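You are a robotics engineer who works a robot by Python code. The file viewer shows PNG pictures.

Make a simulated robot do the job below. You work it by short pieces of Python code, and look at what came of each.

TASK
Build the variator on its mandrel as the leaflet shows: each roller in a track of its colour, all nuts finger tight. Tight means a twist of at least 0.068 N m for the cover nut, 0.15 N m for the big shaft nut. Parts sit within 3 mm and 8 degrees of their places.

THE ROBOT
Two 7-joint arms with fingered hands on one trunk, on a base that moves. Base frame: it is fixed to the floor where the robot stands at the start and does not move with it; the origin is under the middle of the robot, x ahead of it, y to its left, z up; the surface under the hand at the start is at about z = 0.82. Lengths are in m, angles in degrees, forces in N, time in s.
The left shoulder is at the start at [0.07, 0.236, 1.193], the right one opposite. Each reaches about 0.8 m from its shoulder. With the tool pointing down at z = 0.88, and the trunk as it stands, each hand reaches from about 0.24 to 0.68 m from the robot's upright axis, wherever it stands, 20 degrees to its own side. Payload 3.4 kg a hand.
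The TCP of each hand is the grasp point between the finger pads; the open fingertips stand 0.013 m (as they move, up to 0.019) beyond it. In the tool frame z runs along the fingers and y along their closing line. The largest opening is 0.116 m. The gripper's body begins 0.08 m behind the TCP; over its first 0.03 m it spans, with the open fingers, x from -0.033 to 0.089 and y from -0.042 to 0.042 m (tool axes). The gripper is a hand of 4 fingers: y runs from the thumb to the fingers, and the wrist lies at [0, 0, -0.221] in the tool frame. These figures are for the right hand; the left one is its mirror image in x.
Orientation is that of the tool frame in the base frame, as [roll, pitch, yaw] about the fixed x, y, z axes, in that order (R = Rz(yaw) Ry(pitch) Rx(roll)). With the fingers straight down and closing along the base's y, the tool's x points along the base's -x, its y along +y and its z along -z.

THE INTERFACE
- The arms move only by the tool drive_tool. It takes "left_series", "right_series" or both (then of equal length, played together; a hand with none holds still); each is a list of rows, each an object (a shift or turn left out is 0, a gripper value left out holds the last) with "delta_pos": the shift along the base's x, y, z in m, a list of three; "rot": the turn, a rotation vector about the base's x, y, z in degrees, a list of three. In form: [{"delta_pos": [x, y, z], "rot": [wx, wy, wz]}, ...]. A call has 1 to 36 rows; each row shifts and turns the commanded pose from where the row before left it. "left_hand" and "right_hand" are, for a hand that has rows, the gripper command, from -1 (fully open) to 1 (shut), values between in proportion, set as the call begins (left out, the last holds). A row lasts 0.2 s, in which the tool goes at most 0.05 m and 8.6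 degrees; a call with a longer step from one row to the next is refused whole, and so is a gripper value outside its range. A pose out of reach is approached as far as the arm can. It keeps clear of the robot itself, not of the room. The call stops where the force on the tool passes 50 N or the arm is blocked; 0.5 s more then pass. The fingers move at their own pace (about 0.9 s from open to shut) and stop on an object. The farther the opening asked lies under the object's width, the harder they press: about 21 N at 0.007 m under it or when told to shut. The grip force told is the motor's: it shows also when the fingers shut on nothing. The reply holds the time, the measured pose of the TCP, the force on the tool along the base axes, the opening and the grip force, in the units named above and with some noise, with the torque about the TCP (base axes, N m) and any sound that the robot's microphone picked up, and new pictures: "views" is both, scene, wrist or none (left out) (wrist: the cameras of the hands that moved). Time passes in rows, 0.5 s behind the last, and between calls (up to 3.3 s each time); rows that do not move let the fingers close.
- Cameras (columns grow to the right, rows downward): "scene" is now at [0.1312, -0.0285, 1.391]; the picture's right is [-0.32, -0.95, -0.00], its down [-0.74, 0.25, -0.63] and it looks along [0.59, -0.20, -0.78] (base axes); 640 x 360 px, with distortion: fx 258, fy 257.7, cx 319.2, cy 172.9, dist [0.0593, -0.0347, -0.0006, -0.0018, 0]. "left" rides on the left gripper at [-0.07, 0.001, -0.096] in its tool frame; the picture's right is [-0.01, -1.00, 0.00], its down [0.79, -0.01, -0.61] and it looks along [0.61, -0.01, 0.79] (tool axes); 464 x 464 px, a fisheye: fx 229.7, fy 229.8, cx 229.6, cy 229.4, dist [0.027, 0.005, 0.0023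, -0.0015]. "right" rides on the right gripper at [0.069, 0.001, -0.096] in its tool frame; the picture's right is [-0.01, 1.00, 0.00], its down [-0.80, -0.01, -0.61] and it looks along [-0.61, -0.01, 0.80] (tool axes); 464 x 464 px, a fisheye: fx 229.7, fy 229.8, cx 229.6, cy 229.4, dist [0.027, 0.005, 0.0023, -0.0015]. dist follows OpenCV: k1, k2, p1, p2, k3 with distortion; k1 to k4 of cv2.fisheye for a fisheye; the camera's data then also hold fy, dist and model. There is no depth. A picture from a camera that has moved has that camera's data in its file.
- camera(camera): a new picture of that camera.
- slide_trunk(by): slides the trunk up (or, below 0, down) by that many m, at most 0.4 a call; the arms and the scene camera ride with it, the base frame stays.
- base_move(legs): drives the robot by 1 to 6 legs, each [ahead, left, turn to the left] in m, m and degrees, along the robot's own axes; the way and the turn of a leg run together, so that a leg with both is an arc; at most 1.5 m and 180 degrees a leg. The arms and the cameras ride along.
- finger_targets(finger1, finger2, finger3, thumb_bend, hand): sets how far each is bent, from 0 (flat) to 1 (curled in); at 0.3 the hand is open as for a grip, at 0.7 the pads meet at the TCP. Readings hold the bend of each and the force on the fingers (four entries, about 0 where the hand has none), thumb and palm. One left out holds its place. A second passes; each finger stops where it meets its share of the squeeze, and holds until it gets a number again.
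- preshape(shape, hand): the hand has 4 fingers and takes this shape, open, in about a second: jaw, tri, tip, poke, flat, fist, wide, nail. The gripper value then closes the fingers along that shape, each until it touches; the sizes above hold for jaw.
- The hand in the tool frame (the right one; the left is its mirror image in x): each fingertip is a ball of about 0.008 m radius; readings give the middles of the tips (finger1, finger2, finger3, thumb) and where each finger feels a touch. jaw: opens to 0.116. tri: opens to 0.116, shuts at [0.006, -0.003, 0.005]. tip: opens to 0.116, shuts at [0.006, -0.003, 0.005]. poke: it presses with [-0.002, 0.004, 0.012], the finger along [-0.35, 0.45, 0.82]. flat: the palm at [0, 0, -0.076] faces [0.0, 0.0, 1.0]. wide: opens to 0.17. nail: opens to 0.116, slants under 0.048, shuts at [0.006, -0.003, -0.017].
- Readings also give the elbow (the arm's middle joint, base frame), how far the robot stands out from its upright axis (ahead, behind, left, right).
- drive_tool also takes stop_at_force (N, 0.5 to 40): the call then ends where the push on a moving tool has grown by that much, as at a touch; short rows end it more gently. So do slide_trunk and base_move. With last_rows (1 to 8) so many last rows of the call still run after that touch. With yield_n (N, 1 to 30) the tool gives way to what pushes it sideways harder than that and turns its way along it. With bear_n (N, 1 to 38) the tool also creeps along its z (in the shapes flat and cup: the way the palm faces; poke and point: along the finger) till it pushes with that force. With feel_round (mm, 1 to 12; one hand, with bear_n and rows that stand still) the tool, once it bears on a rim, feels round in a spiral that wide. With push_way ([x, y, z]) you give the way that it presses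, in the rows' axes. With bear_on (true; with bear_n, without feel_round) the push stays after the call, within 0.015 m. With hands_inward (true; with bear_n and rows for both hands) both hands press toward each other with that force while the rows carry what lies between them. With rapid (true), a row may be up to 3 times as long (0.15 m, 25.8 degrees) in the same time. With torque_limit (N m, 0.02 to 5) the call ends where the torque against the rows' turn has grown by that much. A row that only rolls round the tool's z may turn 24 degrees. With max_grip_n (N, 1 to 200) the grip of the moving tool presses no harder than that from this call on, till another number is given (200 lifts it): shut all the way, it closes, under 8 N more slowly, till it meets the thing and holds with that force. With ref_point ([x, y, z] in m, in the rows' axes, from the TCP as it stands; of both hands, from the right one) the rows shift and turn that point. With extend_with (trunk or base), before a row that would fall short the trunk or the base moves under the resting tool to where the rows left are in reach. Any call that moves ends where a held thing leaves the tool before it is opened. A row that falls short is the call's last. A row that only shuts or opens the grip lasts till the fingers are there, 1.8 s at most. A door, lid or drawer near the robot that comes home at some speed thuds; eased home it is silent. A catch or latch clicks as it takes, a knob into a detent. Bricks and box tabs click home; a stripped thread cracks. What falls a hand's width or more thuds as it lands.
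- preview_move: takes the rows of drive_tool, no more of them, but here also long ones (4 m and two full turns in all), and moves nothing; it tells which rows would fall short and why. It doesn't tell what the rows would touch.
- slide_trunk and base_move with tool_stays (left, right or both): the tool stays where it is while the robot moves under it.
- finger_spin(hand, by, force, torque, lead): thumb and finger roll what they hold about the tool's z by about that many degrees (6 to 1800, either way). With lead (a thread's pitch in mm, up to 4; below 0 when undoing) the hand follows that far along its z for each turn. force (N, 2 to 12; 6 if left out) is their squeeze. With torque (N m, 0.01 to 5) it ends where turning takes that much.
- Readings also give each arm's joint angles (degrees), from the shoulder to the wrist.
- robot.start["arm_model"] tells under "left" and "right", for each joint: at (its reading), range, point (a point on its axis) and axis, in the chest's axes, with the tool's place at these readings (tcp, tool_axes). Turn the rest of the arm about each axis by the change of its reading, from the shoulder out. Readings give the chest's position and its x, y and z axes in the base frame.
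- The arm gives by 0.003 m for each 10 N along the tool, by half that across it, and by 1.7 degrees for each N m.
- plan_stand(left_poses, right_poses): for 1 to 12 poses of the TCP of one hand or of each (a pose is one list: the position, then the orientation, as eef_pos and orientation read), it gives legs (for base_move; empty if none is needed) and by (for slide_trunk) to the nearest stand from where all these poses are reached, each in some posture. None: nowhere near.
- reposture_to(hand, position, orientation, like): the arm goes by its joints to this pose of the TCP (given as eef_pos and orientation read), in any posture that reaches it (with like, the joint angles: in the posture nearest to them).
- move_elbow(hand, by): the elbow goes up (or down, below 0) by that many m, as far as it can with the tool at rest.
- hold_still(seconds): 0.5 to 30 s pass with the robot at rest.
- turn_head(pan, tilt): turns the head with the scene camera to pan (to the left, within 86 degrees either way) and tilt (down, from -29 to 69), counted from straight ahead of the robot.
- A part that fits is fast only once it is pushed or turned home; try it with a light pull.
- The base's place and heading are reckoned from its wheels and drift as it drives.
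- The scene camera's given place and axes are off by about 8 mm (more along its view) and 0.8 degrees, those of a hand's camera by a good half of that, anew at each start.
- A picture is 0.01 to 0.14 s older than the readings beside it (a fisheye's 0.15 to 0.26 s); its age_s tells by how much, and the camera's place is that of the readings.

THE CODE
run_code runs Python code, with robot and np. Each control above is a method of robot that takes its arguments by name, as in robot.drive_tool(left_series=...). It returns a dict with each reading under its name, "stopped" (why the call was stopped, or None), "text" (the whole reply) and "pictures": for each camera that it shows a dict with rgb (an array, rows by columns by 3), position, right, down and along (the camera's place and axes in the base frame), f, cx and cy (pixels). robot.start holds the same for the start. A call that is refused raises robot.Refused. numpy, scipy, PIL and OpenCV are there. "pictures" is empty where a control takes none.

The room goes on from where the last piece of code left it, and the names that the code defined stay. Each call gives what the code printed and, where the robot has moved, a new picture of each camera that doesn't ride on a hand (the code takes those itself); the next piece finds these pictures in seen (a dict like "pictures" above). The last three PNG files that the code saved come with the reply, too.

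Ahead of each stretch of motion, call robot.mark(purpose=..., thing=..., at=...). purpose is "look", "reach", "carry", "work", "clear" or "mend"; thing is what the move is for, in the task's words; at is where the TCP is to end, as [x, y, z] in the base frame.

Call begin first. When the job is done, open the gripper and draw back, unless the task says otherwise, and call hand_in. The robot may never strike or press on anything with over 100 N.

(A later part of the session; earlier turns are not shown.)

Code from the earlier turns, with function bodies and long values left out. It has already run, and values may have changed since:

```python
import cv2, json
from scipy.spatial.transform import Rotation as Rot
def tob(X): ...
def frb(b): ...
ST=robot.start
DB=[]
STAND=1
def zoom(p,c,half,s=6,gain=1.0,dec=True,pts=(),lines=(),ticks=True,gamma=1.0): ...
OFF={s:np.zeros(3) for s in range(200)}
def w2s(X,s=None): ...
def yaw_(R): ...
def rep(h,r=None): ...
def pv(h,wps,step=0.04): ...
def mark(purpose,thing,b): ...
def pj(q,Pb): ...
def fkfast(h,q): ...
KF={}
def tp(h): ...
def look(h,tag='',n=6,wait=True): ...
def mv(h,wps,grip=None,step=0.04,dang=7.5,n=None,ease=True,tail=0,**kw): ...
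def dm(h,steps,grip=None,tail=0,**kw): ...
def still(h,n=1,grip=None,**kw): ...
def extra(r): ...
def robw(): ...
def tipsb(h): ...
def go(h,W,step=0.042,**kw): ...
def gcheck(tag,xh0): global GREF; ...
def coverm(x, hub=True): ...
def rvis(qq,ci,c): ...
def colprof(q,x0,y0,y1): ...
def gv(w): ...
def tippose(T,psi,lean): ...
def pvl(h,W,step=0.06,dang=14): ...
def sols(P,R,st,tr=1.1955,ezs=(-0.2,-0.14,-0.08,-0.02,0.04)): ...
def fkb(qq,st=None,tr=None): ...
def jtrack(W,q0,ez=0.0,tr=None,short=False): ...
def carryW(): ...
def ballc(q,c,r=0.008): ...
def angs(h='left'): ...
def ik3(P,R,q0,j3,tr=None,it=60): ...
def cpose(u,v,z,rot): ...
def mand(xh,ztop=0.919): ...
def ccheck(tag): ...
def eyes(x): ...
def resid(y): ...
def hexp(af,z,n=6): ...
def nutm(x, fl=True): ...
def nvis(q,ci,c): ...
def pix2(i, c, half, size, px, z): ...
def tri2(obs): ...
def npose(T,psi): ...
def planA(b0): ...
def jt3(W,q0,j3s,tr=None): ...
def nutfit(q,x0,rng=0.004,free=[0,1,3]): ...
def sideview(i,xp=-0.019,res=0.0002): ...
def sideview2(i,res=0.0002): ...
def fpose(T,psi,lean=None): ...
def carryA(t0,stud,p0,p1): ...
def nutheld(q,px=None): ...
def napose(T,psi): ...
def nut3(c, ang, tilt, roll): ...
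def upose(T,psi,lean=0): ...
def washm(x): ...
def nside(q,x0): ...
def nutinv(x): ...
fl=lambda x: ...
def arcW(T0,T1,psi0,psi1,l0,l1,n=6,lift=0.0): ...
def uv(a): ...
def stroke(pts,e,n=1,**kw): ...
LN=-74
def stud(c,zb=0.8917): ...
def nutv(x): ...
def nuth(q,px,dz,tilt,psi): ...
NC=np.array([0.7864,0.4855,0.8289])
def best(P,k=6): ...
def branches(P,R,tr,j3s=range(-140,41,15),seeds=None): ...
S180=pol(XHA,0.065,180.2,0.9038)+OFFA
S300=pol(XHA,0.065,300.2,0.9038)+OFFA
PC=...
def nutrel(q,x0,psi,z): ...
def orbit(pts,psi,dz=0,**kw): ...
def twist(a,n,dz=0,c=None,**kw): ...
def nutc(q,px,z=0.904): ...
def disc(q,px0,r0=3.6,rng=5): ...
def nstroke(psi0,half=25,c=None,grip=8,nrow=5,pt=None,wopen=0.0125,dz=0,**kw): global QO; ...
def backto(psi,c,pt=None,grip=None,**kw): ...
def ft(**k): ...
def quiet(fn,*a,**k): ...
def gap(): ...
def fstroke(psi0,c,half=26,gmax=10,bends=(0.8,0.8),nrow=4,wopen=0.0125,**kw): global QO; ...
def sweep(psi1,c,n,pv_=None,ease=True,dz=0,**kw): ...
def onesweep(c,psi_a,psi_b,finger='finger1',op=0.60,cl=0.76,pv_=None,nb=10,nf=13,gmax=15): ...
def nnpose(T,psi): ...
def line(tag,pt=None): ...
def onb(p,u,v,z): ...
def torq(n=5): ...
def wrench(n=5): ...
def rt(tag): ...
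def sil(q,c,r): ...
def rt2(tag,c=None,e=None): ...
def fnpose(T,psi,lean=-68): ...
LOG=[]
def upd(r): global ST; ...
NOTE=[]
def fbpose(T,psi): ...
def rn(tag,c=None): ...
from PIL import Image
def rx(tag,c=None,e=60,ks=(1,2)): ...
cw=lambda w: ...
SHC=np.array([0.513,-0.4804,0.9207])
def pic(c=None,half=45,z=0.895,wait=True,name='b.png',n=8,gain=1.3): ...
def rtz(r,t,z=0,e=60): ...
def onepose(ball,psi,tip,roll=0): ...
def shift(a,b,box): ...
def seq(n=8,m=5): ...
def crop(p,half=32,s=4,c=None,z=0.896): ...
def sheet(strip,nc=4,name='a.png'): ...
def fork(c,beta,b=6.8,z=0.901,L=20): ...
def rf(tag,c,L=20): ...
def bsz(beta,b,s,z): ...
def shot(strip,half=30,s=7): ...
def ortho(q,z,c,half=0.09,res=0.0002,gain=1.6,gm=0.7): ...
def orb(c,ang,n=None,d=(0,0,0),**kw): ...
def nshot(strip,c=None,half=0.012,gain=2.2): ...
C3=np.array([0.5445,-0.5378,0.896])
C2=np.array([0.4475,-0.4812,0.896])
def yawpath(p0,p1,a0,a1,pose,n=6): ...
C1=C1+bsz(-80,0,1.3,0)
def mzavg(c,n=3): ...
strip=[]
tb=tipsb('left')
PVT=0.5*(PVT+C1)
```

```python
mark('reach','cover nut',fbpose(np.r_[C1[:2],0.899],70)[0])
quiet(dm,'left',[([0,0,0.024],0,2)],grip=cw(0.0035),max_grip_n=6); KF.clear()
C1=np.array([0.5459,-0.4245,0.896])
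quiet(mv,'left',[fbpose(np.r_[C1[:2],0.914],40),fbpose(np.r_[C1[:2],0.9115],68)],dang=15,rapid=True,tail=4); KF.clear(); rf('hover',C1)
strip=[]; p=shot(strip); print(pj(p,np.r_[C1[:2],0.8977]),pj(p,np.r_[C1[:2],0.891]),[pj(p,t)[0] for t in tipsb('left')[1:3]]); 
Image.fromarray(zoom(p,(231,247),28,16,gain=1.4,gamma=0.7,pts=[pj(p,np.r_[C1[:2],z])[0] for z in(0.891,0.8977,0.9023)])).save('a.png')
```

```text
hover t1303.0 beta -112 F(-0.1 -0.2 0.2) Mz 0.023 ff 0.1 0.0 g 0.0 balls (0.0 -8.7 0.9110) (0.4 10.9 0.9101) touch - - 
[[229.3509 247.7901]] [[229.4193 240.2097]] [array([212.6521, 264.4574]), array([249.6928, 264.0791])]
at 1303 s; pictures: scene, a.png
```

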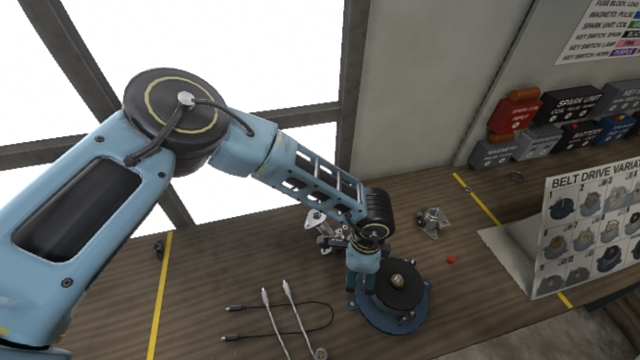

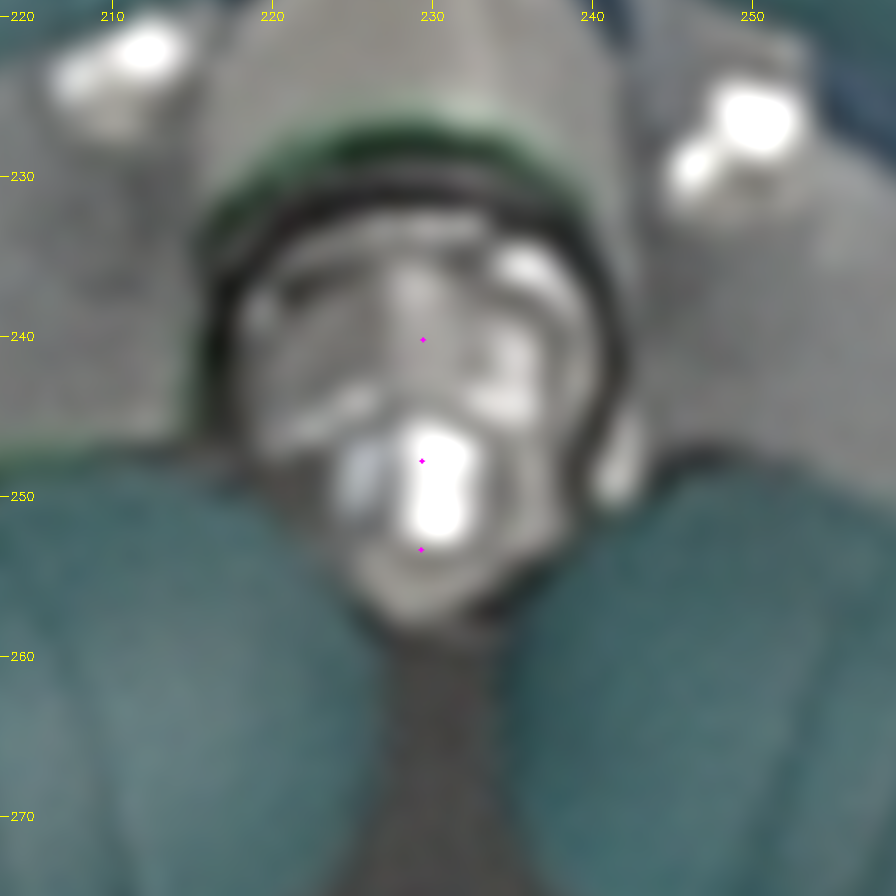

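```python
C1=C1+bsz(-112,0.8,-0.3,0); strip=[]
mark('work','cover nut',fbpose(np.r_[C1[:2],0.899],20)[0])
quiet(dm,'left',[(bsz(-112,0.6,-1.2,-4),0,1),(bsz(-112,0,0,-6),0,2)],tail=2,grip=cw(0.0025)); KF.clear(); rf('a',C1)
for k in range(6):
    quiet(dm,'left',[([0,0,-0.0025],0,1)],tail=2); KF.clear(); F=rf('d%d'%k,C1)
    if F[2]>19: break
shot(strip)
for g in (8,13,18):
    quiet(still,'left',4,grip=1.0,max_grip_n=g); KF.clear(); rf('sq%d'%g,C1); shot(strip)
    if tipsb('left')[1:3,2].max()>0.9035: break
sheet(strip,2)
```

```text
a t1305.1 beta -112 F(-1.4 0.0 2.3) Mz 0.040 ff 0.0 0.1 g 0.0 balls (-0.3 -9.7 0.9031) (0.1 9.9 0.9022) touch - - 
d0 t1306.0 beta -112 F(-3.0 0.6 5.1) Mz 0.075 ff 0.2 0.1 g 0.1 balls (0.0 -12.0 0.8992) (-0.5 10.0 0.8995) touch - - 
d1 t1307.0 beta -112 F(-2.7 0.4 5.7) Mz 0.043 ff 0.0 0.0 g 0.0 balls (0.1 -10.2 0.8992) (-0.7 11.3 0.8980) touch - - 
d2 t1307.7 beta -112 F(-3.5 -0.7 7.5) Mz 0.037 ff 1.1 0.2 g 0.2 balls (-0.4 -9.7 0.8971) (-0.3 12.1 0.8957) touch (3.4 -5.3 0.8894) (-0.2 8.2 0.8924) 
d3 t1308.4 beta -112 F(-4.6 -1.2 10.0) Mz 0.015 ff 1.3 0.5 g 0.1 balls (-0.2 -10.1 0.8957) (-0.1 11.7 0.8944) touch (4.0 -5.5 0.8887) (-1.4 8.0 0.8870) 
d4 t1309.2 beta -112 F(-3.9 -0.7 13.6) Mz 0.016 ff 0.1 0.0 g 0.1 balls (-0.3 -9.8 0.8957) (-0.8 12.9 0.8935) touch - - 
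d5 t1310.0 beta -112 F(-2.0 -1.1 15.3) Mz -0.143 ff 4.4 0.4 g 0.1 balls (1.0 -8.9 0.8947) (0.9 12.0 0.8924) touch (1.7 -6.4 0.8883) (0.6 7.8 0.8875) 
sq8 t1311.6 beta -112 F(-3.5 -0.7 13.3) Mz 0.136 ff 0.0 0.0 g 7.8 balls (-1.1 -11.6 0.8926) (-0.6 12.6 0.8918) touch - - 
sq13 t1313.5 beta -112 F(-12.3 -0.3 14.2) Mz 0.064 ff 0.0 0.0 g 12.5 balls (-7.4 -4.8 0.8936) (-7.2 10.8 0.8944) touch - - 
sq18 t1314.7 beta -112 F(-22.6 -0.7 15.2) Mz 0.058 ff 0.0 6.2 g 18.3 balls (-9.7 -5.6 0.8946) (-9.5 9.4 0.8944) touch - (-5.4 6.2 0.8859)
at 1315 s; pictures: scene, a.png
```

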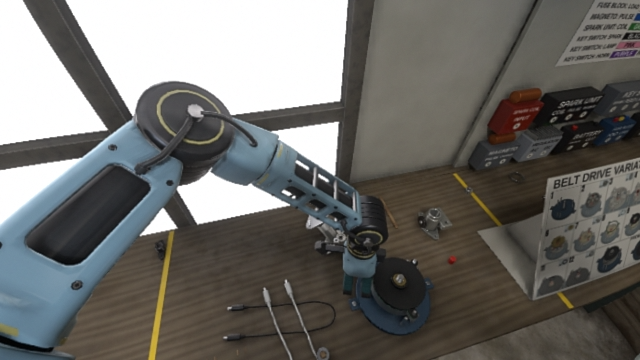

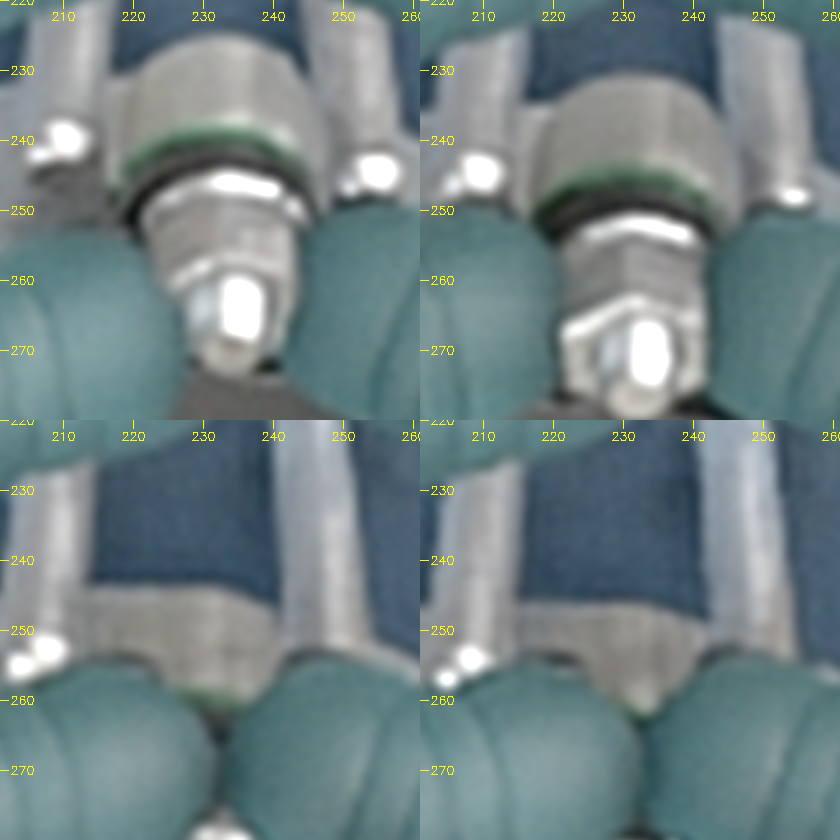

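```python
mark('mend','cover nut',fbpose(np.r_[C1[:2],0.915],68)[0])
quiet(still,'left',2,grip=cw(0.014),max_grip_n=6)
quiet(dm,'left',[([0,0,0.028],0,3)],tail=2); KF.clear(); rf('up',C1)
p=pic(C1,half=35); print(NOTE[-3:])
n=0;last=None
for q in DB[:300]:
    st=q.get('st',{}) if isinstance(q,dict) else {}
    if 'left_fingertips' not in st or st['t']==last or not(380<st['t']<600): continue
    last=st['t']; F=np.array(st.get('left_mean force',st['left_contact_force'])); tc=st.get('left_touch')
    if tc is None and np.linalg.norm(F)<2.5: continue
    R=Rot.from_euler('xyz',st['left_orientation'],degrees=True); T=np.array(st['left_fingertips']); ff=st['left_finger forces']
    s='' if tc is None else ' '.join('f%d[%.0f %.0f %.0f]'%((k+1,)+tuple((np.array(tc[k])-T[k])*1e3)) for k in range(4) if tc[k] is not None)
    print(q['id'],st['t'],st['left_shape'],'w %.3f'%st['left_width'],'z %.4f'%(np.array(st['left_eef_pos'])+R.apply(T))[:,2].min(),np.round(F,1),'g',st['left_gripper_force'],[ff[0],ff[1],ff[2],ff[4]],s)
```

```text
up t1318.9 beta -112 F(0.1 -0.5 0.2) Mz 0.000 ff 0.0 0.0 g 0.1 balls (-1.1 -15.0 0.9120) (-1.3 14.4 0.9127) touch - - 
[(1079.9, "stopped in row 12 (left hand): the force on the tool changed by as much as was asked; the commanded pose now lies on the row's line, as far along as the tool got")]
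156 380.1 fingers w 0.171 z 0.8982 [ 1.3 -0.1 -0.4] g 7.0 [0.0, 6.5, 6.3, 0.1] f2[0 -4 -1] f3[-0 6 -0]
161 395.0 fingers w 0.171 z 0.8332 [0.6 0.2 0.3] g 6.3 [0.0, 6.4, 6.4, 0.0] f2[-1 -6 0] f3[-0 6 0]
162 398.5 fingers w 0.171 z 0.9715 [ 0.2 -0.4  0.4] g 6.1 [0.1, 6.3, 6.1, 0.0] f2[0 -5 0] f3[-1 6 0]
163 402.9 fingers w 0.171 z 0.9013 [-0.   0.5 -0.2] g 6.3 [0.1, 6.3, 6.2, 0.0] f2[-1 -5 0] f3[-1 6 1]
164 404.4 fingers w 0.171 z 0.9017 [ 0.3 -0.4 -0.4] g 6.5 [0.0, 6.1, 6.2, 0.0] f2[0 -5 -1] f3[-1 6 0]
165 406.0 fingers w 0.171 z 0.8954 [-0.3  0.2  0.1] g 6.0 [0.0, 6.2, 6.2, 0.1] f2[-1 -6 0] f3[-1 7 1]
166 406.9 fingers w 0.171 z 0.8946 [-0.4 -0.4  0.1] g 6.5 [0.0, 6.1, 6.8, 0.0] f2[-1 -5 -0] f3[-0 7 1]
167 408.2 fingers w 0.171 z 0.8937 [-0.1 -0.1  1. ] g 6.6 [0.1, 6.6, 6.4, 0.0] f2[-1 -5 0] f3[-1 7 0]
168 409.6 fingers w 0.171 z 0.8931 [0.4 0.  0. ] g 6.5 [0.1, 6.5, 6.1, 0.0] f2[-0 -4 -0] f3[-1 6 0]
174 428.7 fingers w 0.171 z 0.8332 [-0.3 -0.1  1.1] g 6.4 [0.0, 6.2, 6.1, 0.0] f2[-1 -5 -1] f3[-0 6 -0]
175 437.4 fingers w 0.171 z 0.9948 [-0.1 -0.4  0.2] g 5.8 [0.1, 6.0, 6.0, 0.0] f2[0 -4 -1] f3[0 5 -0]
177 439.4 fingers w 0.171 z 0.9030 [ 0.1  0.  -0.1] g 5.6 [0.1, 5.9, 6.0, 0.1] f2[0 -5 -0] f3[-0 5 0]
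178 441.0 fingers w 0.171 z 0.9003 [ 0.  -0.2 -0. ] g 5.5 [0.0, 5.9, 6.1, 0.0] f2[-1 -5 -0] f3[0 6 0]
179 442.9 fingers w 0.171 z 0.8922 [-0.2 -0.1  0.1] g 6.4 [0.1, 6.1, 6.0, 0.0] f2[-0 -5 0] f3[0 6 -0]
184 461.1 fingers w 0.171 z 0.8321 [0.4 0.  1.3] g 6.5 [0.0, 6.4, 6.6, 0.1] f2[0 -5 -1] f3[1 6 -1]
185 466.8 fingers w 0.171 z 0.9064 [-0.1 -0.2 -0.2] g 6.2 [0.0, 6.2, 6.2, 0.0] f2[0 -5 0] f3[0 5 0]
186 468.4 fingers w 0.171 z 0.9003 [-0.1  0.5 -0. ] g 6.1 [0.0, 6.1, 6.1, 0.0] f2[1 -6 -0] f3[1 6 0]
187 470.3 fingers w 0.171 z 0.8919 [0.  0.7 0.5] g 6.8 [0.0, 7.4, 5.8, 0.1] f2[1 -5 1] f3[-0 5 0]
188 471.6 fingers w 0.171 z 0.8925 [2.1 1.4 1.1] g 2.9 [0.0, 2.7, 2.0, 0.0] f2[3 5 7] f3[4 -5 6]
193 483.1 fingers w 0.098 z 0.8297 [ 0.3 -0.   3.2] g 7.3 [3.3, 3.7, 0.9, 6.5] f1[2 -4 3] f2[-2 -5 4] f3[-3 8 -1] f4[3 5 -0]
197 490.4 wide w 0.103 z 0.8279 [-0.2  0.   1.9] g 3.7 [2.7, 2.9, 2.7, 2.8] f1[2 -5 -0] f2[-2 -4 -1] f3[-2 4 0] f4[2 5 0]
198 492.1 wide w 0.103 z 0.8440 [ 0.4  0.1 -0.3] g 2.6 [2.3, 2.8, 2.4, 2.6] f1[3 -7 -2] f2[-4 -5 -2] f3[-2 5 -1] f4[4 7 -2]
199 496.3 wide w 0.103 z 0.9075 [ 0.4 -0.1 -0. ] g 3.0 [2.5, 2.7, 2.5, 2.6] f1[4 -7 -2] f2[-4 -6 -3] f3[-3 5 -2] f4[4 6 -2]
200 497.8 wide w 0.103 z 0.9035 [-0.2  0.3 -0.3] g 2.6 [2.4, 2.8, 2.4, 2.7] f1[3 -8 -2] f2[-3 -6 -2] f3[-3 6 -2] f4[3 6 -2]
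201 499.9 wide w 0.103 z 0.8989 [ 1.1 -0.8 -0.3] g 3.6 [1.7, 2.9, 2.9, 3.4] f1[4 -7 -1] f2[-3 -5 -0] f3[-3 5 -1] f4[3 7 -0]
202 501.9 wide w 0.103 z 0.8904 [-0.2  0.  -0.1] g 2.3 [2.0, 2.9, 2.2, 2.9] f1[3 -6 -1] f2[-2 -5 -2] f3[-2 5 -2] f4[2 6 -2]
211 532.2 wide w 0.095 z 0.8256 [-0.   0.2 15.2] g 9.4 [10.3, 9.7, 9.1, 11.7] f1[1 -3 2] f2[-2 -4 3] f3[-2 2 2] f4[2 4 3]
216 544.4 nail w 0.048 z 0.8377 [ 0.7 -0.6  6.7] g 0.1 [1.6, 1.6, 1.2, 2.0] f1[-1 0 10] f2[-0 1 11] f3[-1 0 11] f4[-1 -1 10]
222 558.1 fingers w 0.121 z 0.8433 [-0.3  0.3  0.6] g 0.0 [0.1, 0.1, 0.3, 0.1] f3[4 -1 9]
225 575.8 fingers w 0.121 z 0.8487 [0.1 0.2 0.2] g 5.8 [0.0, 6.0, 5.9, 0.1] f2[-0 -6 1] f3[-0 6 -0]
226 583.5 fingers w 0.121 z 0.9470 [ 0.4  0.4 -0.5] g 5.5 [0.1, 5.9, 5.9, 0.0] f2[-0 -6 0] f3[-0 6 -1]
228 585.7 fingers w 0.121 z 0.9210 [ 0.1 -0.2 -0.3] g 5.8 [0.1, 6.0, 5.8, 0.0] f2[-0 -6 0] f3[1 6 -1]
230 586.9 fingers w 0.121 z 0.9207 [-0.  -0.1 -0.6] g 5.6 [0.1, 5.9, 6.0, 0.0] f2[0 -6 0] f3[0 6 -0]
231 589.0 fingers w 0.121 z 0.9202 [2.2 0.7 9.4] g 2.6 [0.1, 1.3, 4.4, 0.0] f2[1 -4 3] f3[-0 5 4]
at 1319 s; pictures: scene, b.png
```

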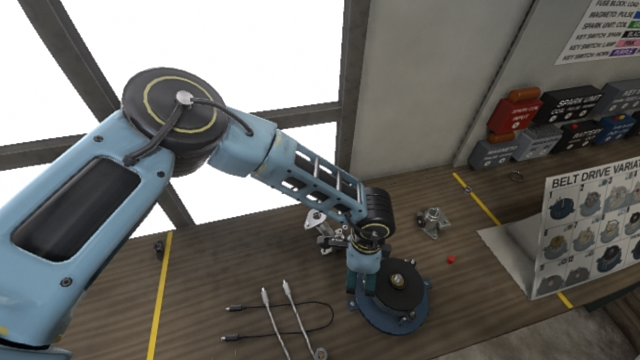

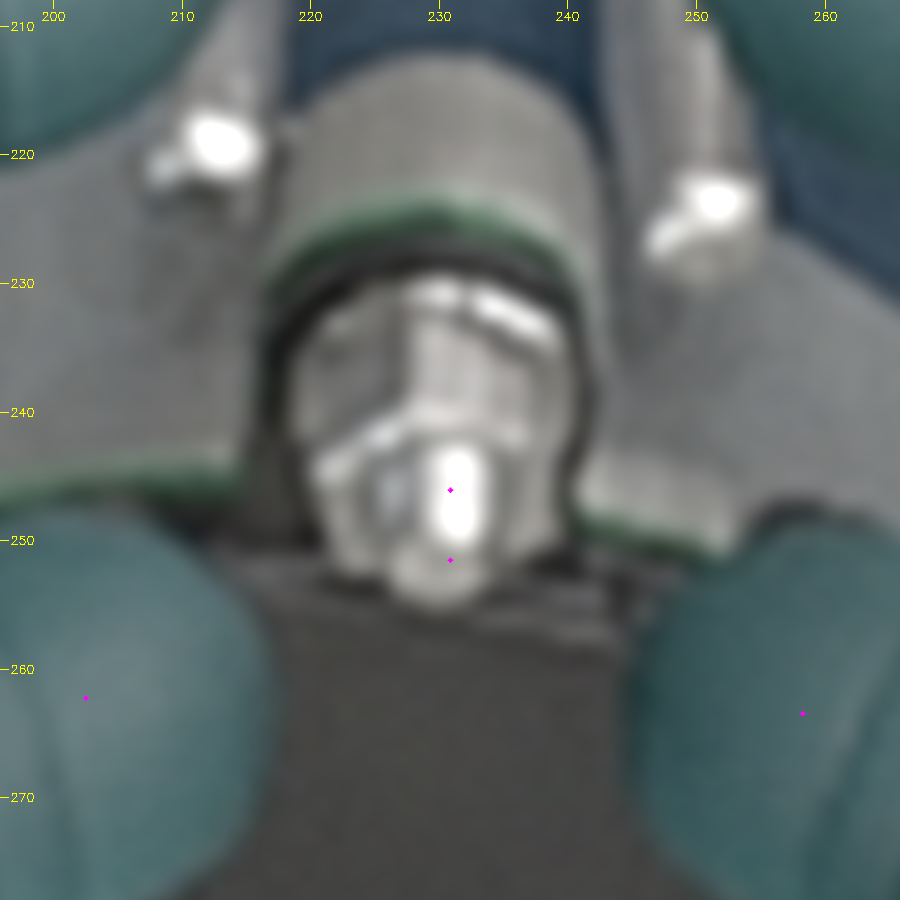

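```python
mark('look','cover',fbpose(np.r_[SHC[:2],0.91],60)[0])
W=[fbpose([0.535,-0.445,0.934],64),fbpose(np.r_[SHC[:2],0.934],60),fbpose(np.r_[SHC[:2],0.9135],60)]
quiet(go,'left',W,grip=cw(0.026),tail=2,max_grip_n=20); KF.clear(); rf('over',SHC)
for k in range(9):
    quiet(dm,'left',[([0,0,-0.002],0,1)],tail=2); KF.clear(); F=rf('d%d'%k,SHC)
    if F[2]>22: break
```

```text
over t1320.7 beta -120 F(0.6 0.5 -0.3) Mz 0.001 ff 0.1 0.0 g 0.0 balls (3.3 -17.3 0.9152) (3.2 24.8 0.9155) touch - - 
d0 t1321.4 beta -120 F(-0.2 -0.2 0.3) Mz 0.035 ff 0.1 0.0 g 0.0 balls (0.6 -18.3 0.9127) (0.5 23.8 0.9130) touch - - 
d1 t1322.1 beta -120 F(0.0 -0.3 1.3) Mz -0.014 ff 0.4 0.0 g 0.1 balls (2.1 -20.3 0.9123) (1.0 22.8 0.9117) touch (5.1 -17.5 0.9028) - 
d2 t1322.9 beta -120 F(-0.6 -0.3 1.4) Mz -0.035 ff 0.0 0.0 g 0.1 balls (2.8 -21.7 0.9094) (1.7 21.4 0.9089) touch - - 
d3 t1323.6 beta -120 F(-0.6 -0.7 3.5) Mz -0.088 ff 0.0 0.0 g 0.1 balls (2.0 -21.7 0.9078) (2.2 21.8 0.9081) touch - - 
d4 t1324.9 beta -120 F(-0.7 -0.4 5.5) Mz -0.243 ff 0.0 0.1 g 0.2 balls (2.0 -21.4 0.9060) (1.9 22.7 0.9059) touch - - 
d5 t1325.6 beta -120 F(0.2 -0.5 7.3) Mz -0.101 ff 0.1 0.1 g 0.0 balls (0.8 -22.0 0.9045) (1.6 23.2 0.9049) touch - - 
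d6 t1326.3 beta -120 F(-0.5 -0.9 9.8) Mz -0.073 ff 0.6 0.5 g 0.0 balls (0.5 -21.6 0.9041) (0.4 22.9 0.9038) touch (4.3 -18.8 0.8971) (3.6 19.3 0.8969) 
d7 t1327.0 beta -120 F(-0.3 -1.3 12.1) Mz -0.295 ff 0.7 0.5 g 0.0 balls (-0.3 -21.0 0.9043) (-0.4 23.5 0.9040) touch (3.0 -18.8 0.8970) (1.1 21.1 0.8966) 
d8 t1328.3 beta -121 F(-0.4 -1.0 15.7) Mz -0.240 ff 0.1 0.1 g 2.2 balls (-1.2 -20.5 0.9047) (-0.0 20.3 0.9053) touch - -
at 1328 s; pictures: scene
```

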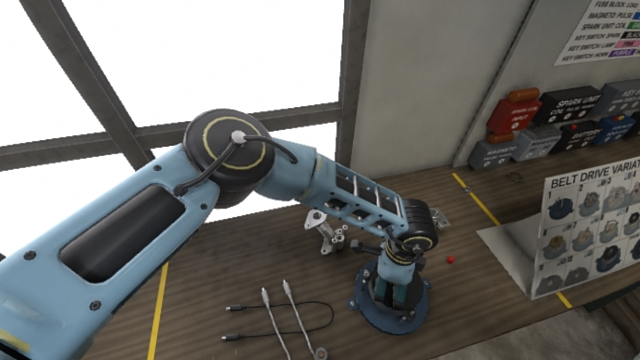

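```python
for k in range(3):
    quiet(still,'left',2); KF.clear(); rf('s%d'%k,SHC)
for k in range(7):
    quiet(dm,'left',[([0,0,-0.002],0,1)],tail=2); KF.clear(); F=rf('d%d'%k,SHC); print('    ',ST['left_finger forces'])
    if F[2]>32: break
p=look('left',n=6); Image.fromarray(cv2.resize(p['rgb'],(928,928),interpolation=cv2.INTER_CUBIC)).save('a.png')
```

```text
s0 t1329.4 beta -121 F(-0.2 -0.7 14.9) Mz -0.766 ff 0.0 0.1 g 2.2 balls (-0.0 -19.9 0.9040) (0.1 20.4 0.9053) touch - - 
s1 t1330.5 beta -121 F(-0.2 -0.6 14.6) Mz -0.258 ff 0.0 0.0 g 1.9 balls (-0.4 -20.2 0.9042) (0.1 20.4 0.9055) touch - - 
s2 t1331.6 beta -121 F(-0.3 -0.5 15.0) Mz -0.821 ff 0.0 0.0 g 1.9 balls (0.1 -20.5 0.9035) (0.2 20.8 0.9037) touch - - 
d0 t1332.9 beta -121 F(0.2 0.1 17.6) Mz -0.191 ff 0.0 0.1 g 1.5 balls (0.3 -22.4 0.9040) (0.3 20.6 0.9034) touch - - 
     [0.0, 0.0, 0.1, 0.0, 0.0, 0.0]
d1 t1334.1 beta -121 F(-0.9 -0.1 21.7) Mz -0.278 ff 2.1 1.8 g 3.9 balls (1.0 -20.5 0.9027) (0.6 21.2 0.9040) touch (-0.1 -18.3 0.8959) (-0.2 18.8 0.8953) 
     [0.9, 2.1, 1.8, 0.1, 1.5, 0.1]
d2 t1335.4 beta -121 F(-2.4 -1.1 27.7) Mz -0.957 ff 0.0 0.1 g 3.4 balls (1.7 -19.2 0.9038) (1.1 21.3 0.9051) touch - - 
     [0.0, 0.0, 0.1, 0.0, 0.1, 0.0]
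d3 t1336.4 beta -122 F(-3.4 -0.4 31.4) Mz -0.364 ff 0.7 0.2 g 3.2 balls (0.9 -19.6 0.9054) (1.3 23.3 0.9040) touch (0.7 -17.5 0.9031) - stopped in row 3 (left hand): the force on the tool passed its limit at 64 N (the readings are from after the stop); the commanded pose is now the measured one
     [0.0, 0.7, 0.2, 0.0, 0.0, 0.0]
d4 t1337.1 beta -122 F(-1.9 -2.2 7.4) Mz -0.147 ff 0.1 0.1 g 0.1 balls (1.0 -21.2 0.9059) (1.7 23.2 0.9054) touch - - stopped in row 2 (left hand): the held thing left the tool; the commanded pose is now the measured one
     [0.0, 0.1, 0.1, 0.0, 0.0, 0.0]
d5 t1337.7 beta -122 F(-1.9 -2.2 8.3) Mz -0.026 ff 0.2 0.0 g 0.1 balls (0.1 -21.4 0.9051) (0.5 24.1 0.9053) touch - - 
     [0.1, 0.2, 0.0, 0.1, 0.4, 0.1]
d6 t1338.6 beta -122 F(-2.1 -2.7 9.8) Mz -0.185 ff 0.0 0.1 g 0.1 balls (-0.3 -21.3 0.9048) (0.1 24.2 0.9050) touch - - 
     [0.1, 0.0, 0.1, 0.1, 0.1, 0.0]
at 1339 s; hardest force stop 64 N; pictures: scene, a.png
```

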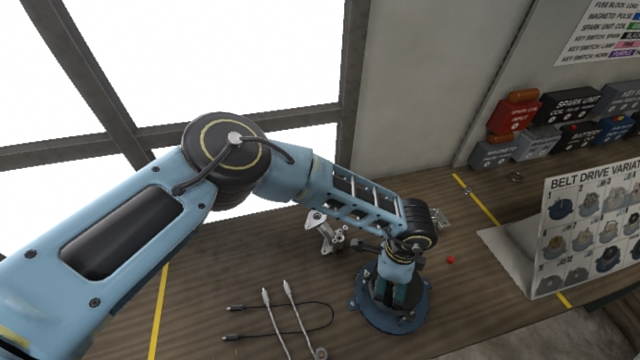

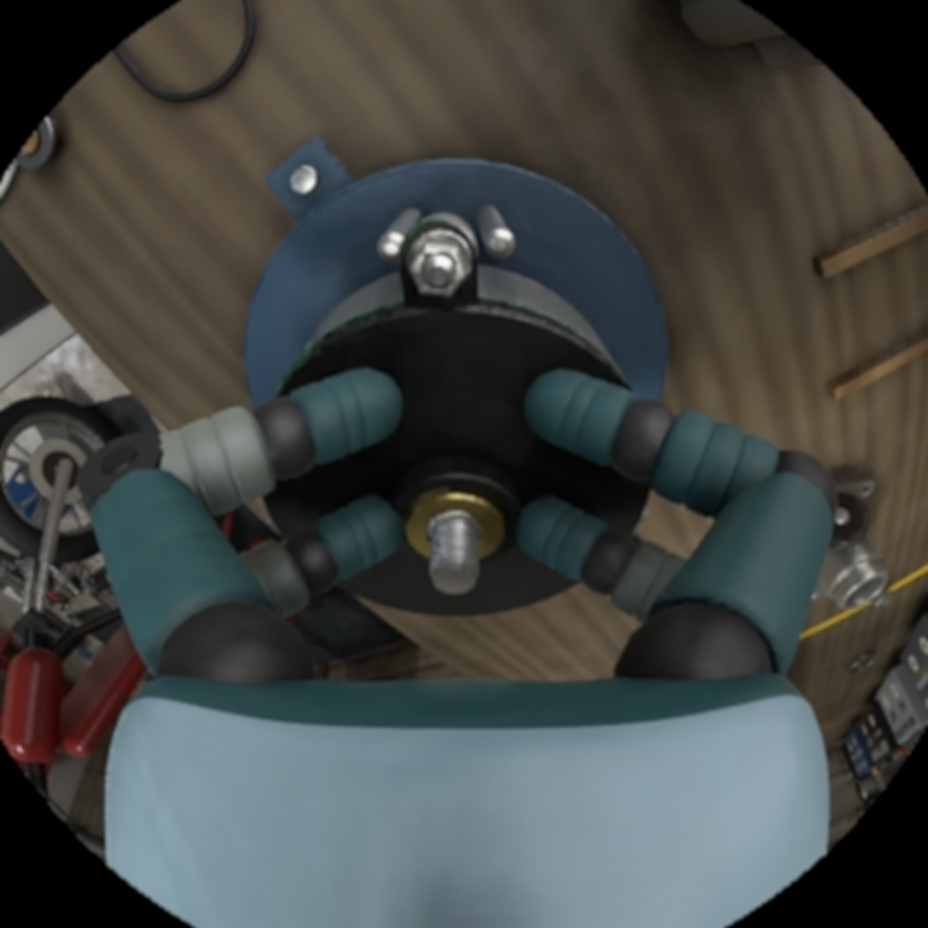

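```python
mark('clear','cover',fbpose(np.r_[SHC[:2],0.935],60)[0])
quiet(dm,'left',[([0,0,0.012],0,1),([0,0,0.024],0,1)],tail=2); KF.clear(); rf('up',SHC)
for r in LOG:
    if 1321<r['t']<1339: print(r['t'],'inst',np.round(tob(r['left_contact_force']),1),'mean',np.round(tob(r.get('left_mean force',[0,0,0])),1),'M',np.round(tob(r['left_moment']),2),r['left_finger forces'],r['left_gripper_force'],[l for l in r['text'].split('\n') if 'sound' in l or 'heard' in l])
```

```text
up t1341.1 beta -122 F(-0.0 -0.1 0.4) Mz 0.022 ff 0.1 0.1 g 0.1 balls (-0.4 -19.7 0.9370) (-0.1 22.2 0.9381) touch - - 
1321.4 inst [ 0.1 -0.2  0. ] mean [-0.1  0.3  0.3] M [ 0.06 -0.    0.03] [0.0, 0.1, 0.0, 0.0, 0.0, 0.0] 0.0 []
1322.1 inst [-0.2  1.   0.8] mean [-0.3  0.1  1.3] M [ 0.    0.03 -0.02] [0.1, 0.4, 0.0, 0.0, 0.0, 0.1] 0.1 []
1322.9 inst [-0.9  1.4  2.5] mean [0.  0.6 1.4] M [-0.07  0.06 -0.04] [0.0, 0.0, 0.0, 0.0, 0.0, 0.0] 0.1 []
1323.6 inst [0.3 1.  2. ] mean [-0.3  0.8  3.6] M [-0.06  0.06 -0.1 ] [0.0, 0.0, 0.0, 0.1, 0.0, 0.0] 0.1 []
1324.9 inst [0.5 1.8 9.7] mean [0.  0.8 5.5] M [-0.19  0.12 -0.25] [0.0, 0.0, 0.1, 0.0, 0.1, 0.1] 0.2 []
1325.6 inst [-0.6 -0.2  6.3] mean [-0.5  0.1  7.3] M [-0.02 -0.01 -0.11] [0.1, 0.1, 0.1, 0.0, 0.1, 0.0] 0.0 []
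1326.3 inst [0.6 0.6 7.4] mean [-0.6  0.9  9.8] M [-0.04  0.02 -0.09] [0.4, 0.6, 0.5, 0.1, 0.5, 0.1] 0.0 []
1327.0 inst [-0.4  2.3 14.6] mean [-1.   0.9 12.1] M [-0.15  0.04 -0.32] [0.4, 0.7, 0.5, 0.0, 0.6, 0.1] 0.0 []
1328.3 inst [ 0.2 -1.1  8.1] mean [-0.7  0.9 15.7] M [ 0.07  0.02 -0.26] [0.0, 0.1, 0.1, 0.1, 0.0, 0.0] 2.2 []
1329.4 inst [ 0.5  0.6 16. ] mean [-0.5  0.5 14.9] M [-0.23  0.09 -0.78] [0.0, 0.0, 0.1, 0.0, 0.0, 0.0] 2.2 []
1330.5 inst [ 0.1 -0.4  9.1] mean [-0.4  0.5 14.6] M [ 0.09  0.04 -0.27] [0.1, 0.0, 0.0, 0.0, 0.1, 0.1] 1.9 []
1331.6 inst [-1.3 -0.3 16.5] mean [-0.3  0.5 15. ] M [-0.19  0.09 -0.83] [0.0, 0.0, 0.0, 0.0, 0.1, 0.0] 1.9 []
1332.9 inst [-0.8 -1.  11.1] mean [-0.  -0.2 17.6] M [ 0.04  0.   -0.19] [0.0, 0.0, 0.1, 0.0, 0.0, 0.0] 1.5 []
1334.1 inst [-0.7 -1.4 16. ] mean [ 0.4  0.8 21.7] M [ 0.04  0.03 -0.28] [0.9, 2.1, 1.8, 0.1, 1.5, 0.1] 3.9 []
1335.4 inst [-0.6  4.1 26.5] mean [ 0.4  2.6 27.7] M [-0.16  0.   -0.98] [0.0, 0.0, 0.1, 0.0, 0.1, 0.0] 3.4 []
1336.4 inst [-1.1  4.9 11.2] mean [ 1.4  3.1 31.4] M [-0.25  0.15 -0.38] [0.0, 0.7, 0.2, 0.0, 0.0, 0.0] 3.2 []
1337.1 inst [-0.9  2.8  7.4] mean [0. 0. 0.] M [-0.1   0.11 -0.19] [0.0, 0.1, 0.1, 0.0, 0.0, 0.0] 0.1 []
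1337.7 inst [-1.8  2.4  5.2] mean [-0.9  2.7  8.3] M [-0.08  0.02 -0.07] [0.1, 0.2, 0.0, 0.1, 0.4, 0.1] 0.1 []
1338.6 inst [-1.7  3.9 12. ] mean [-1.2  3.2  9.8] M [-0.06  0.09 -0.24] [0.1, 0.0, 0.1, 0.1, 0.1, 0.0] 0.1 []
at 1341 s; pictures: scene
```

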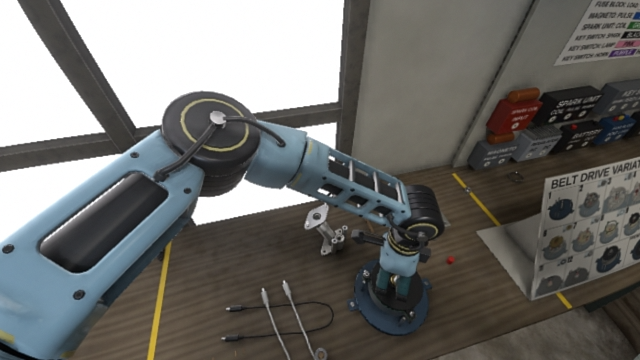

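```python
print(NC,LN,type(PC)); 
try: print([(np.round(a,3),b) if np.isscalar(b) else (np.round(a,3),np.round(yaw_(b))) for a,b in PC])
except Exception as e: print(PC)
print(ST['left_joint angles'],ST['chest position'],S180,S300)
```

```text
[0.7864 0.4855 0.8289] -74 <class 'list'>
[(array([ 0.449, -0.48 ,  0.928]), 250), (array([ 0.47, -0.42,  0.94]), 255), (array([ 0.56, -0.32,  0.93]), 268), (array([ 0.66, -0.18,  0.9 ]), 295), (array([ 0.74, -0.02,  0.89]), 325), (array([0.76, 0.14, 0.89]), 352), (array([0.765, 0.28 , 0.89 ]), 378), (array([0.77 , 0.39 , 0.885]), 405), (array([0.78 , 0.46 , 0.865]), 425), (array([0.786, 0.486, 0.826]), 430)]
[95.5, -6.5, -119.3, 81.2, -79.5, 61.0, 77.2] [0.1334, -0.2592, 1.27] [ 0.4492 -0.4801  0.9038] [ 0.5469 -0.5361  0.9038]
at 1341 s; pictures: none, as the robot has not moved
```

```python
Wc=[fpose(T,ps) for T,ps in PC][::-1]
for tr in (1.19,):
    print(tr); qe=jt3(Wc,[41,83,-95,54,18,-53,-135],[-95,-100,-105],tr)
Pq,Rq=fpose([0.755,0.42,0.93],64)
qt,e,m,pts=ik3(Pq,Rq,[41,83,-95,54,18,-53,-135],-95,1.19); print(np.round(qt),e,m)
def jpath(q0,q1,tr,n=10):
    u,v,hb=robw(); Rs=Rot.from_euler('z',hb,degrees=True); c=np.array([u,v,tr])
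    for s in np.linspace(0,1,n+1):
        Pp,Q,pts,ax=fkfast('left',np.asarray(q0)+(np.asarray(q1)-np.asarray(q0))*s); print(np.round(Rs.apply(Pp)+c,3),'wrist',np.round(Rs.apply(pts[5])+c,3),'elb',np.round(Rs.apply(pts[3])+c,2))
P0,R0=fpose([0.56,-0.30,0.96],58,0); q0,e,m,pts=ik3(P0,R0,ST['left_joint angles'],-119,1.19); print(np.round(q0),e,m)
jpath(q0,qt,1.19)
```

```text
1.19
[37, 76, -95, 46, 18, -50, -132] m 40 e 0.000 tcp [0.787 0.486 0.846] wrist [0.714 0.286 0.907] elb [0.52 0.18 1.11]
[42, 90, -96, 69, 11, -56, -131] m 41 e 0.000 tcp [0.78  0.461 0.885] wrist [0.69  0.268 0.946] elb [0.49 0.21 1.17]
[38, 104, -97, 93, -12, -56, -120] m 43 e 0.000 tcp [0.771 0.391 0.905] wrist [0.62  0.24  0.965] elb [0.45 0.23 1.22]
[32, 111, -98, 108, -43, -55, -107] m 36 e 0.000 tcp [0.766 0.28  0.91 ] wrist [0.563 0.214 0.97 ] elb [0.43 0.23 1.25]
[35, 111, -99, 116, -67, -52, -107] m 28 e 0.000 tcp [0.761 0.14  0.91 ] wrist [0.55  0.17  0.971] elb [0.43 0.23 1.24]
[43, 105, -101, 122, -87, -39, -109] m 22 e 0.000 tcp [ 0.741 -0.02   0.91 ] wrist [0.566 0.102 0.971] elb [0.44 0.23 1.22]
[52, 95, -102, 129, -110, -23, -102] m 15 e 0.000 tcp [ 0.66  -0.181  0.92 ] wrist [0.57  0.012 0.98 ] elb [0.47 0.22 1.18]
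[63, 75, -103, 132, -141, -7, -73] m 12 e 0.000 tcp [ 0.56  -0.321  0.95 ] wrist [ 0.567 -0.108  1.011] elb [0.54 0.17 1.14]
[67, 50, -104, 129, -6, -5, -205] m -33 e 0.000 tcp [ 0.47  -0.421  0.96 ] wrist [ 0.525 -0.215  1.021] elb [0.6  0.07 1.11]
[69, 35, -105, 117, -7, -4, -200] m -28 e 0.000 tcp [ 0.449 -0.481  0.947] wrist [ 0.522 -0.281  1.008] elb [ 0.62 -0.01  1.1 ]
[  49.  106.  -95.   93.   10.  -66. -138.] 2.982131731537476e-07 33.77234362735723
[ 118.   35. -119.  122.  -76.   68.   72.] 0.0001183499910433341 21.95005143505483
[ 0.57  -0.284  0.965] wrist [ 0.57  -0.284  1.186] elb [ 0.61 -0.    1.29]
[ 0.554 -0.325  0.964] wrist [ 0.607 -0.264  1.17 ] elb [0.62 0.03 1.26]
[ 0.573 -0.359  0.978] wrist [ 0.643 -0.235  1.147] elb [0.62 0.06 1.23]
[ 0.628 -0.373  0.992] wrist [ 0.675 -0.198  1.119] elb [0.61 0.09 1.2 ]
[ 0.71  -0.352  0.993] wrist [ 0.699 -0.152  1.088] elb [0.59 0.12 1.18]
[ 0.8   -0.286  0.976] wrist [ 0.715 -0.098  1.057] elb [0.57 0.14 1.17]
[ 0.873 -0.176  0.945] wrist [ 0.722 -0.037  1.028] elb [0.54 0.17 1.16]
[ 0.91  -0.031  0.914] wrist [0.718 0.028 1.007] elb [0.52 0.19 1.17]
[0.901 0.132 0.896] wrist [0.706 0.097 0.995] elb [0.49 0.21 1.18]
[0.846 0.29  0.906] wrist [0.686 0.165 0.996] elb [0.46 0.22 1.19]
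[0.755 0.421 0.95 ] wrist [0.662 0.229 1.01 ] elb [0.44 0.23 1.22]
at 1341 s; pictures: none, as the robot has not moved
```

```python
for nm,c in (('180',C2),('300',C3)):
  for tr in (1.21,1.27):
    for ps in (255,270,285,300):
        P_,R_=fpose(np.r_[c[:2],0.905],ps); out=[]
        for j3 in (-85,-100,-115):
            qq,e,m,pts=ik3(P_,R_,[65,50,j3,120,-70,-30,-130],j3,tr)
            out.append('%s m%.0f%s'%(np.round(qq).astype(int).tolist(),m,'' if e<0.002 else ' X'))
        print(nm,tr,ps,' | '.join(out))
Pq,Rq=fpose([0.68,-0.12,0.95],305); qt,e,m,pts=ik3(Pq,Rq,[47,100,-101,125,-98,-30,-105],-105,1.27); print(np.round(qt),m)
P0,R0=fpose([0.53,-0.44,0.96],58,0); q0,e,m,pts=ik3(P0,R0,ST['left_joint angles'],-119,1.27); jpath(q0,qt,1.27,6)
```

```text
180 1.21 255 [41, 35, -85, 114, 45, -11, -271] m-99 | [56, 34, -100, 114, -13, -8, -203] m-31 | [71, 30, -115, 114, -55, -15, -152] m20
180 1.21 270 [34, 33, -85, 120, -13, -26, -218] m-46 | [50, 32, -100, 120, -27, -30, -193] m-21 | [66, 28, -115, 120, -35, -37, -172] m0
180 1.21 285 [25, 26, -85, 121, -31, -44, -207] m-35 | [43, 26, -100, 121, -33, -52, -191] m-19 | [60, 21, -115, 121, -31, -60, -175] m-3
180 1.21 300 [17, 17, -85, 118, -45, -60, -204] m-32 | [36, 17, -100, 118, -39, -71, -190] m-18 | [56, 10, -115, 118, -29, -81, -174] m-2
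180 1.27 255 [35, 31, -85, 104, -98, 6, -134] m38 | [48, 31, -100, 104, -80, -4, -143] m29 | [62, 27, -115, 104, -81, -15, -132] m32
180 1.27 270 [28, 30, -85, 109, -29, -18, -207] m-35 | [42, 30, -100, 109, -44, -24, -181] m-9 | [57, 26, -115, 109, -49, -33, -164] m8
180 1.27 285 [20, 25, -85, 110, -44, -36, -198] m-26 | [36, 25, -100, 110, -45, -45, -184] m-12 | [51, 20, -115, 110, -42, -54, -171] m1
180 1.27 300 [14, 17, -85, 107, -54, -53, -194] m-22 | [30, 17, -100, 107, -47, -64, -183] m-11 | [46, 12, -115, 107, -39, -74, -171] m1
300 1.21 255 [53, 25, -85, 90, -59, 14, -158] m14 | [65, 25, -100, 90, -183, -8, -23] m-19 | [77, 21, -115, 90, -123, -14, -73] m32
300 1.21 270 [48, 26, -85, 100, 5, -13, -223] m-51 | [62, 26, -100, 100, -28, -16, -178] m-6 | [75, 22, -115, 100, -44, -23, -149] m23
300 1.21 285 [43, 22, -85, 105, -19, -34, -201] m-29 | [58, 22, -100, 105, -25, -38, -181] m-9 | [72, 17, -115, 105, -27, -44, -163] m9
300 1.21 300 [38, 15, -85, 104, -29, -53, -195] m-23 | [54, 14, -100, 104, -25, -60, -180] m-8 | [70, 9, -115, 104, -19, -65, -164] m8
300 1.27 255 [47, 21, -85, 80, -218, -17, -6] m-54 | [58, 21, -100, 80, -173, -14, -39] m-9 | [68, 18, -115, 80, -132, -19, -69] m32
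300 1.27 270 [42, 23, -85, 90, -18, -6, -205] m-33 | [54, 22, -100, 90, -57, -13, -154] m18 | [66, 19, -115, 90, -63, -22, -136] m32
300 1.27 285 [37, 20, -85, 94, -34, -27, -191] m-19 | [50, 19, -100, 94, -38, -34, -173] m-1 | [63, 15, -115, 94, -38, -41, -157] m15
300 1.27 300 [32, 13, -85, 93, -40, -46, -188] m-16 | [46, 13, -100, 93, -35, -54, -175] m-3 | [60, 8, -115, 93, -29, -61, -162] m10
[  47.   97. -105.  124. -104.  -34. -106.] 20.26092760343259
[ 0.54  -0.424  0.965] wrist [ 0.54  -0.424  1.186] elb [ 0.6  -0.16  1.32]
[ 0.552 -0.426  0.939] wrist [ 0.591 -0.363  1.148] elb [ 0.63 -0.09  1.28]
[ 0.577 -0.41   0.925] wrist [ 0.623 -0.287  1.103] elb [ 0.63 -0.01  1.24]
[ 0.612 -0.37   0.917] wrist [ 0.633 -0.202  1.061] elb [0.61 0.06 1.21]
[ 0.647 -0.302  0.919] wrist [ 0.623 -0.113  1.031] elb [0.57 0.13 1.2 ]
[ 0.673 -0.214  0.934] wrist [ 0.596 -0.025  1.02 ] elb [0.52 0.19 1.22]
[ 0.68  -0.121  0.97 ] wrist [0.558 0.054 1.03 ] elb [0.47 0.22 1.27]
at 1341 s; pictures: none, as the robot has not moved
```

```python
def repo(P,R,like):
    Ri=Rot.from_rotvec([0,0,-OFF[STAND][2]]); pos=w2s(frb(P)); e=(Ri*R).as_euler('xyz',degrees=True)
    r=upd(robot.reposture_to(hand='left',position=[float(v) for v in pos],orientation=[float(v) for v in e],like=[float(v) for v in like])); KF.clear(); rep('left',r); extra(r); return r
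b,R=tp('left'); print(w2s(frb(b)),ST['left_eef_pos'],(Rot.from_rotvec([0,0,-OFF[STAND][2]])*R).as_euler('xyz',degrees=True),ST['left_orientation'])
Pq,Rq=fpose([0.68,-0.12,1.0],305); qt,e,m,pts=ik3(Pq,Rq,[47,100,-101,125,-98,-30,-105],-105,1.27)
P0,R0=fpose([0.52,-0.45,1.0],58,0); q0,e,m0,pts=ik3(P0,R0,ST['left_joint angles'],-119,1.27); print(np.round(qt),m,np.round(q0),m0); jpath(q0,qt,1.27,6)
```

```text
[ 0.3951 -0.5721  0.9204] [0.3956, -0.5712, 0.92] [-179.5701   -0.4173 -134.4863] [-179.6, -0.3, -134.4]
[  55.  106. -105.  132. -106.  -26. -101.] 12.068225892791872 [ 111.   -0. -119.   93.  -67.   62.   74.] 22.871717899759027
[ 0.53  -0.434  1.005] wrist [ 0.53  -0.434  1.226] elb [ 0.58 -0.16  1.36]
[ 0.555 -0.433  0.985] wrist [ 0.592 -0.369  1.194] elb [ 0.62 -0.09  1.31]
[ 0.589 -0.413  0.973] wrist [ 0.632 -0.289  1.151] elb [ 0.63 -0.01  1.27]
[ 0.628 -0.367  0.966] wrist [ 0.645 -0.2    1.11 ] elb [0.61 0.07 1.24]
[ 0.662 -0.296  0.968] wrist [ 0.634 -0.107  1.08 ] elb [0.56 0.15 1.23]
[ 0.682 -0.208  0.984] wrist [ 0.602 -0.02   1.069] elb [0.5  0.2  1.25]
[ 0.68  -0.121  1.02 ] wrist [0.558 0.054 1.08 ] elb [0.43 0.23 1.29]
at 1341 s; pictures: none, as the robot has not moved
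```

```python
mark('reach','cover nut',fpose([0.786,0.4855,0.85],70)[0])
quiet(mv,'left',[(P0,R0)]); upd(robot.preshape(shape='tip',hand='left')); KF.clear()
quiet(still,'left',1,grip=cw(0.016),max_grip_n=3)
repo(Pq,Rq,qt)
r=upd(robot.slide_trunk(by=-0.075)); KF.clear(); rep('left',r); print(ST['chest position'])
W=[fpose([0.735,-0.01,0.925],326),fpose([0.755,0.14,0.915],352),fpose([0.762,0.28,0.905],378),fpose([0.768,0.39,0.895],405),fpose([0.778,0.46,0.875],425),fpose([0.782,0.478,0.855],430)]
pv('left',W,0.042)
```

```text
left t=1349.3 at [ 0.68   -0.1198  1.0205] yaw -55.0 tilt [ 31.6 -45.1] F [-0.2  1.   0.2] M [ 0.01  0.   -0.01] w 0.0153 g 0.0 j [  53  107 -104  133 -107  -27 -101]
  >> stops so far: 2, the hardest at 64 N
left t=1350.8 at [ 0.6795 -0.1209  0.9451] yaw -55.0 tilt [ 31.6 -45.1] F [ 0.6  0.2 -0.3] M [ 0.   -0.01 -0.01] w 0.0153 g 0.1 j [  51  107 -103  133 -106  -27 -102]
[0.1344, -0.2573, 1.1944]
preview left : every row is in reach
at 1351 s; pictures: scene
```

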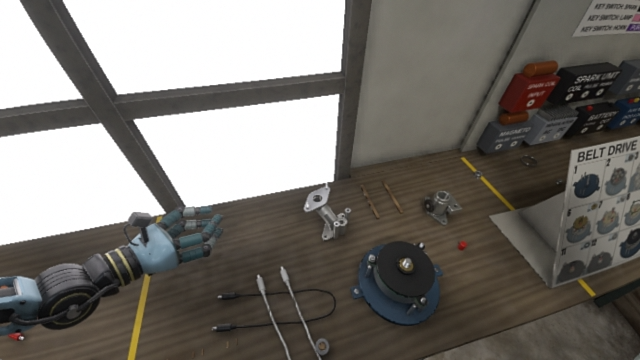

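```python
W=[fpose([0.735,-0.01,0.925],326),fpose([0.752,0.14,0.915],352),fpose([0.758,0.28,0.905],378),fpose([0.762,0.39,0.895],402),fpose([0.772,0.462,0.868],420)]
go('left',W,tail=3); KF.clear()
p=look('left',n=8)
Image.fromarray(cv2.resize(p['rgb'],(928,928),interpolation=cv2.INTER_CUBIC)).save('a.png')
c=pj(p,NC)[0]; Image.fromarray(zoom(p,c,30,15,gain=1.3,gamma=0.8,pts=[c])).save('b.png'); print(c)
g=ortho(p,0.8206,(0.79,0.46),0.07,0.00016).copy()
for u in (0.80,0.825,0.85): y=int((0.79+0.07-u)/0.00016); cv2.line(g,(0,y),(874,y),(0,255,0),1)
Image.fromarray(g).save('c.png')
```

```text
preview left : every row is in reach
left t=1354.9 at [0.7724 0.4626 0.8876] yaw 60.0 tilt [27.5 47.7] F [-0.4 -0.  -0.4] M [-0.02 -0.04 -0.04] w 0.0153 g 0.0 j [  59   93 -116   72    4  -53 -125]
  >> stops so far: 2, the hardest at 64 N
[229.8688 236.1521]
at 1355 s; pictures: scene, a.png, b.png, c.png
```

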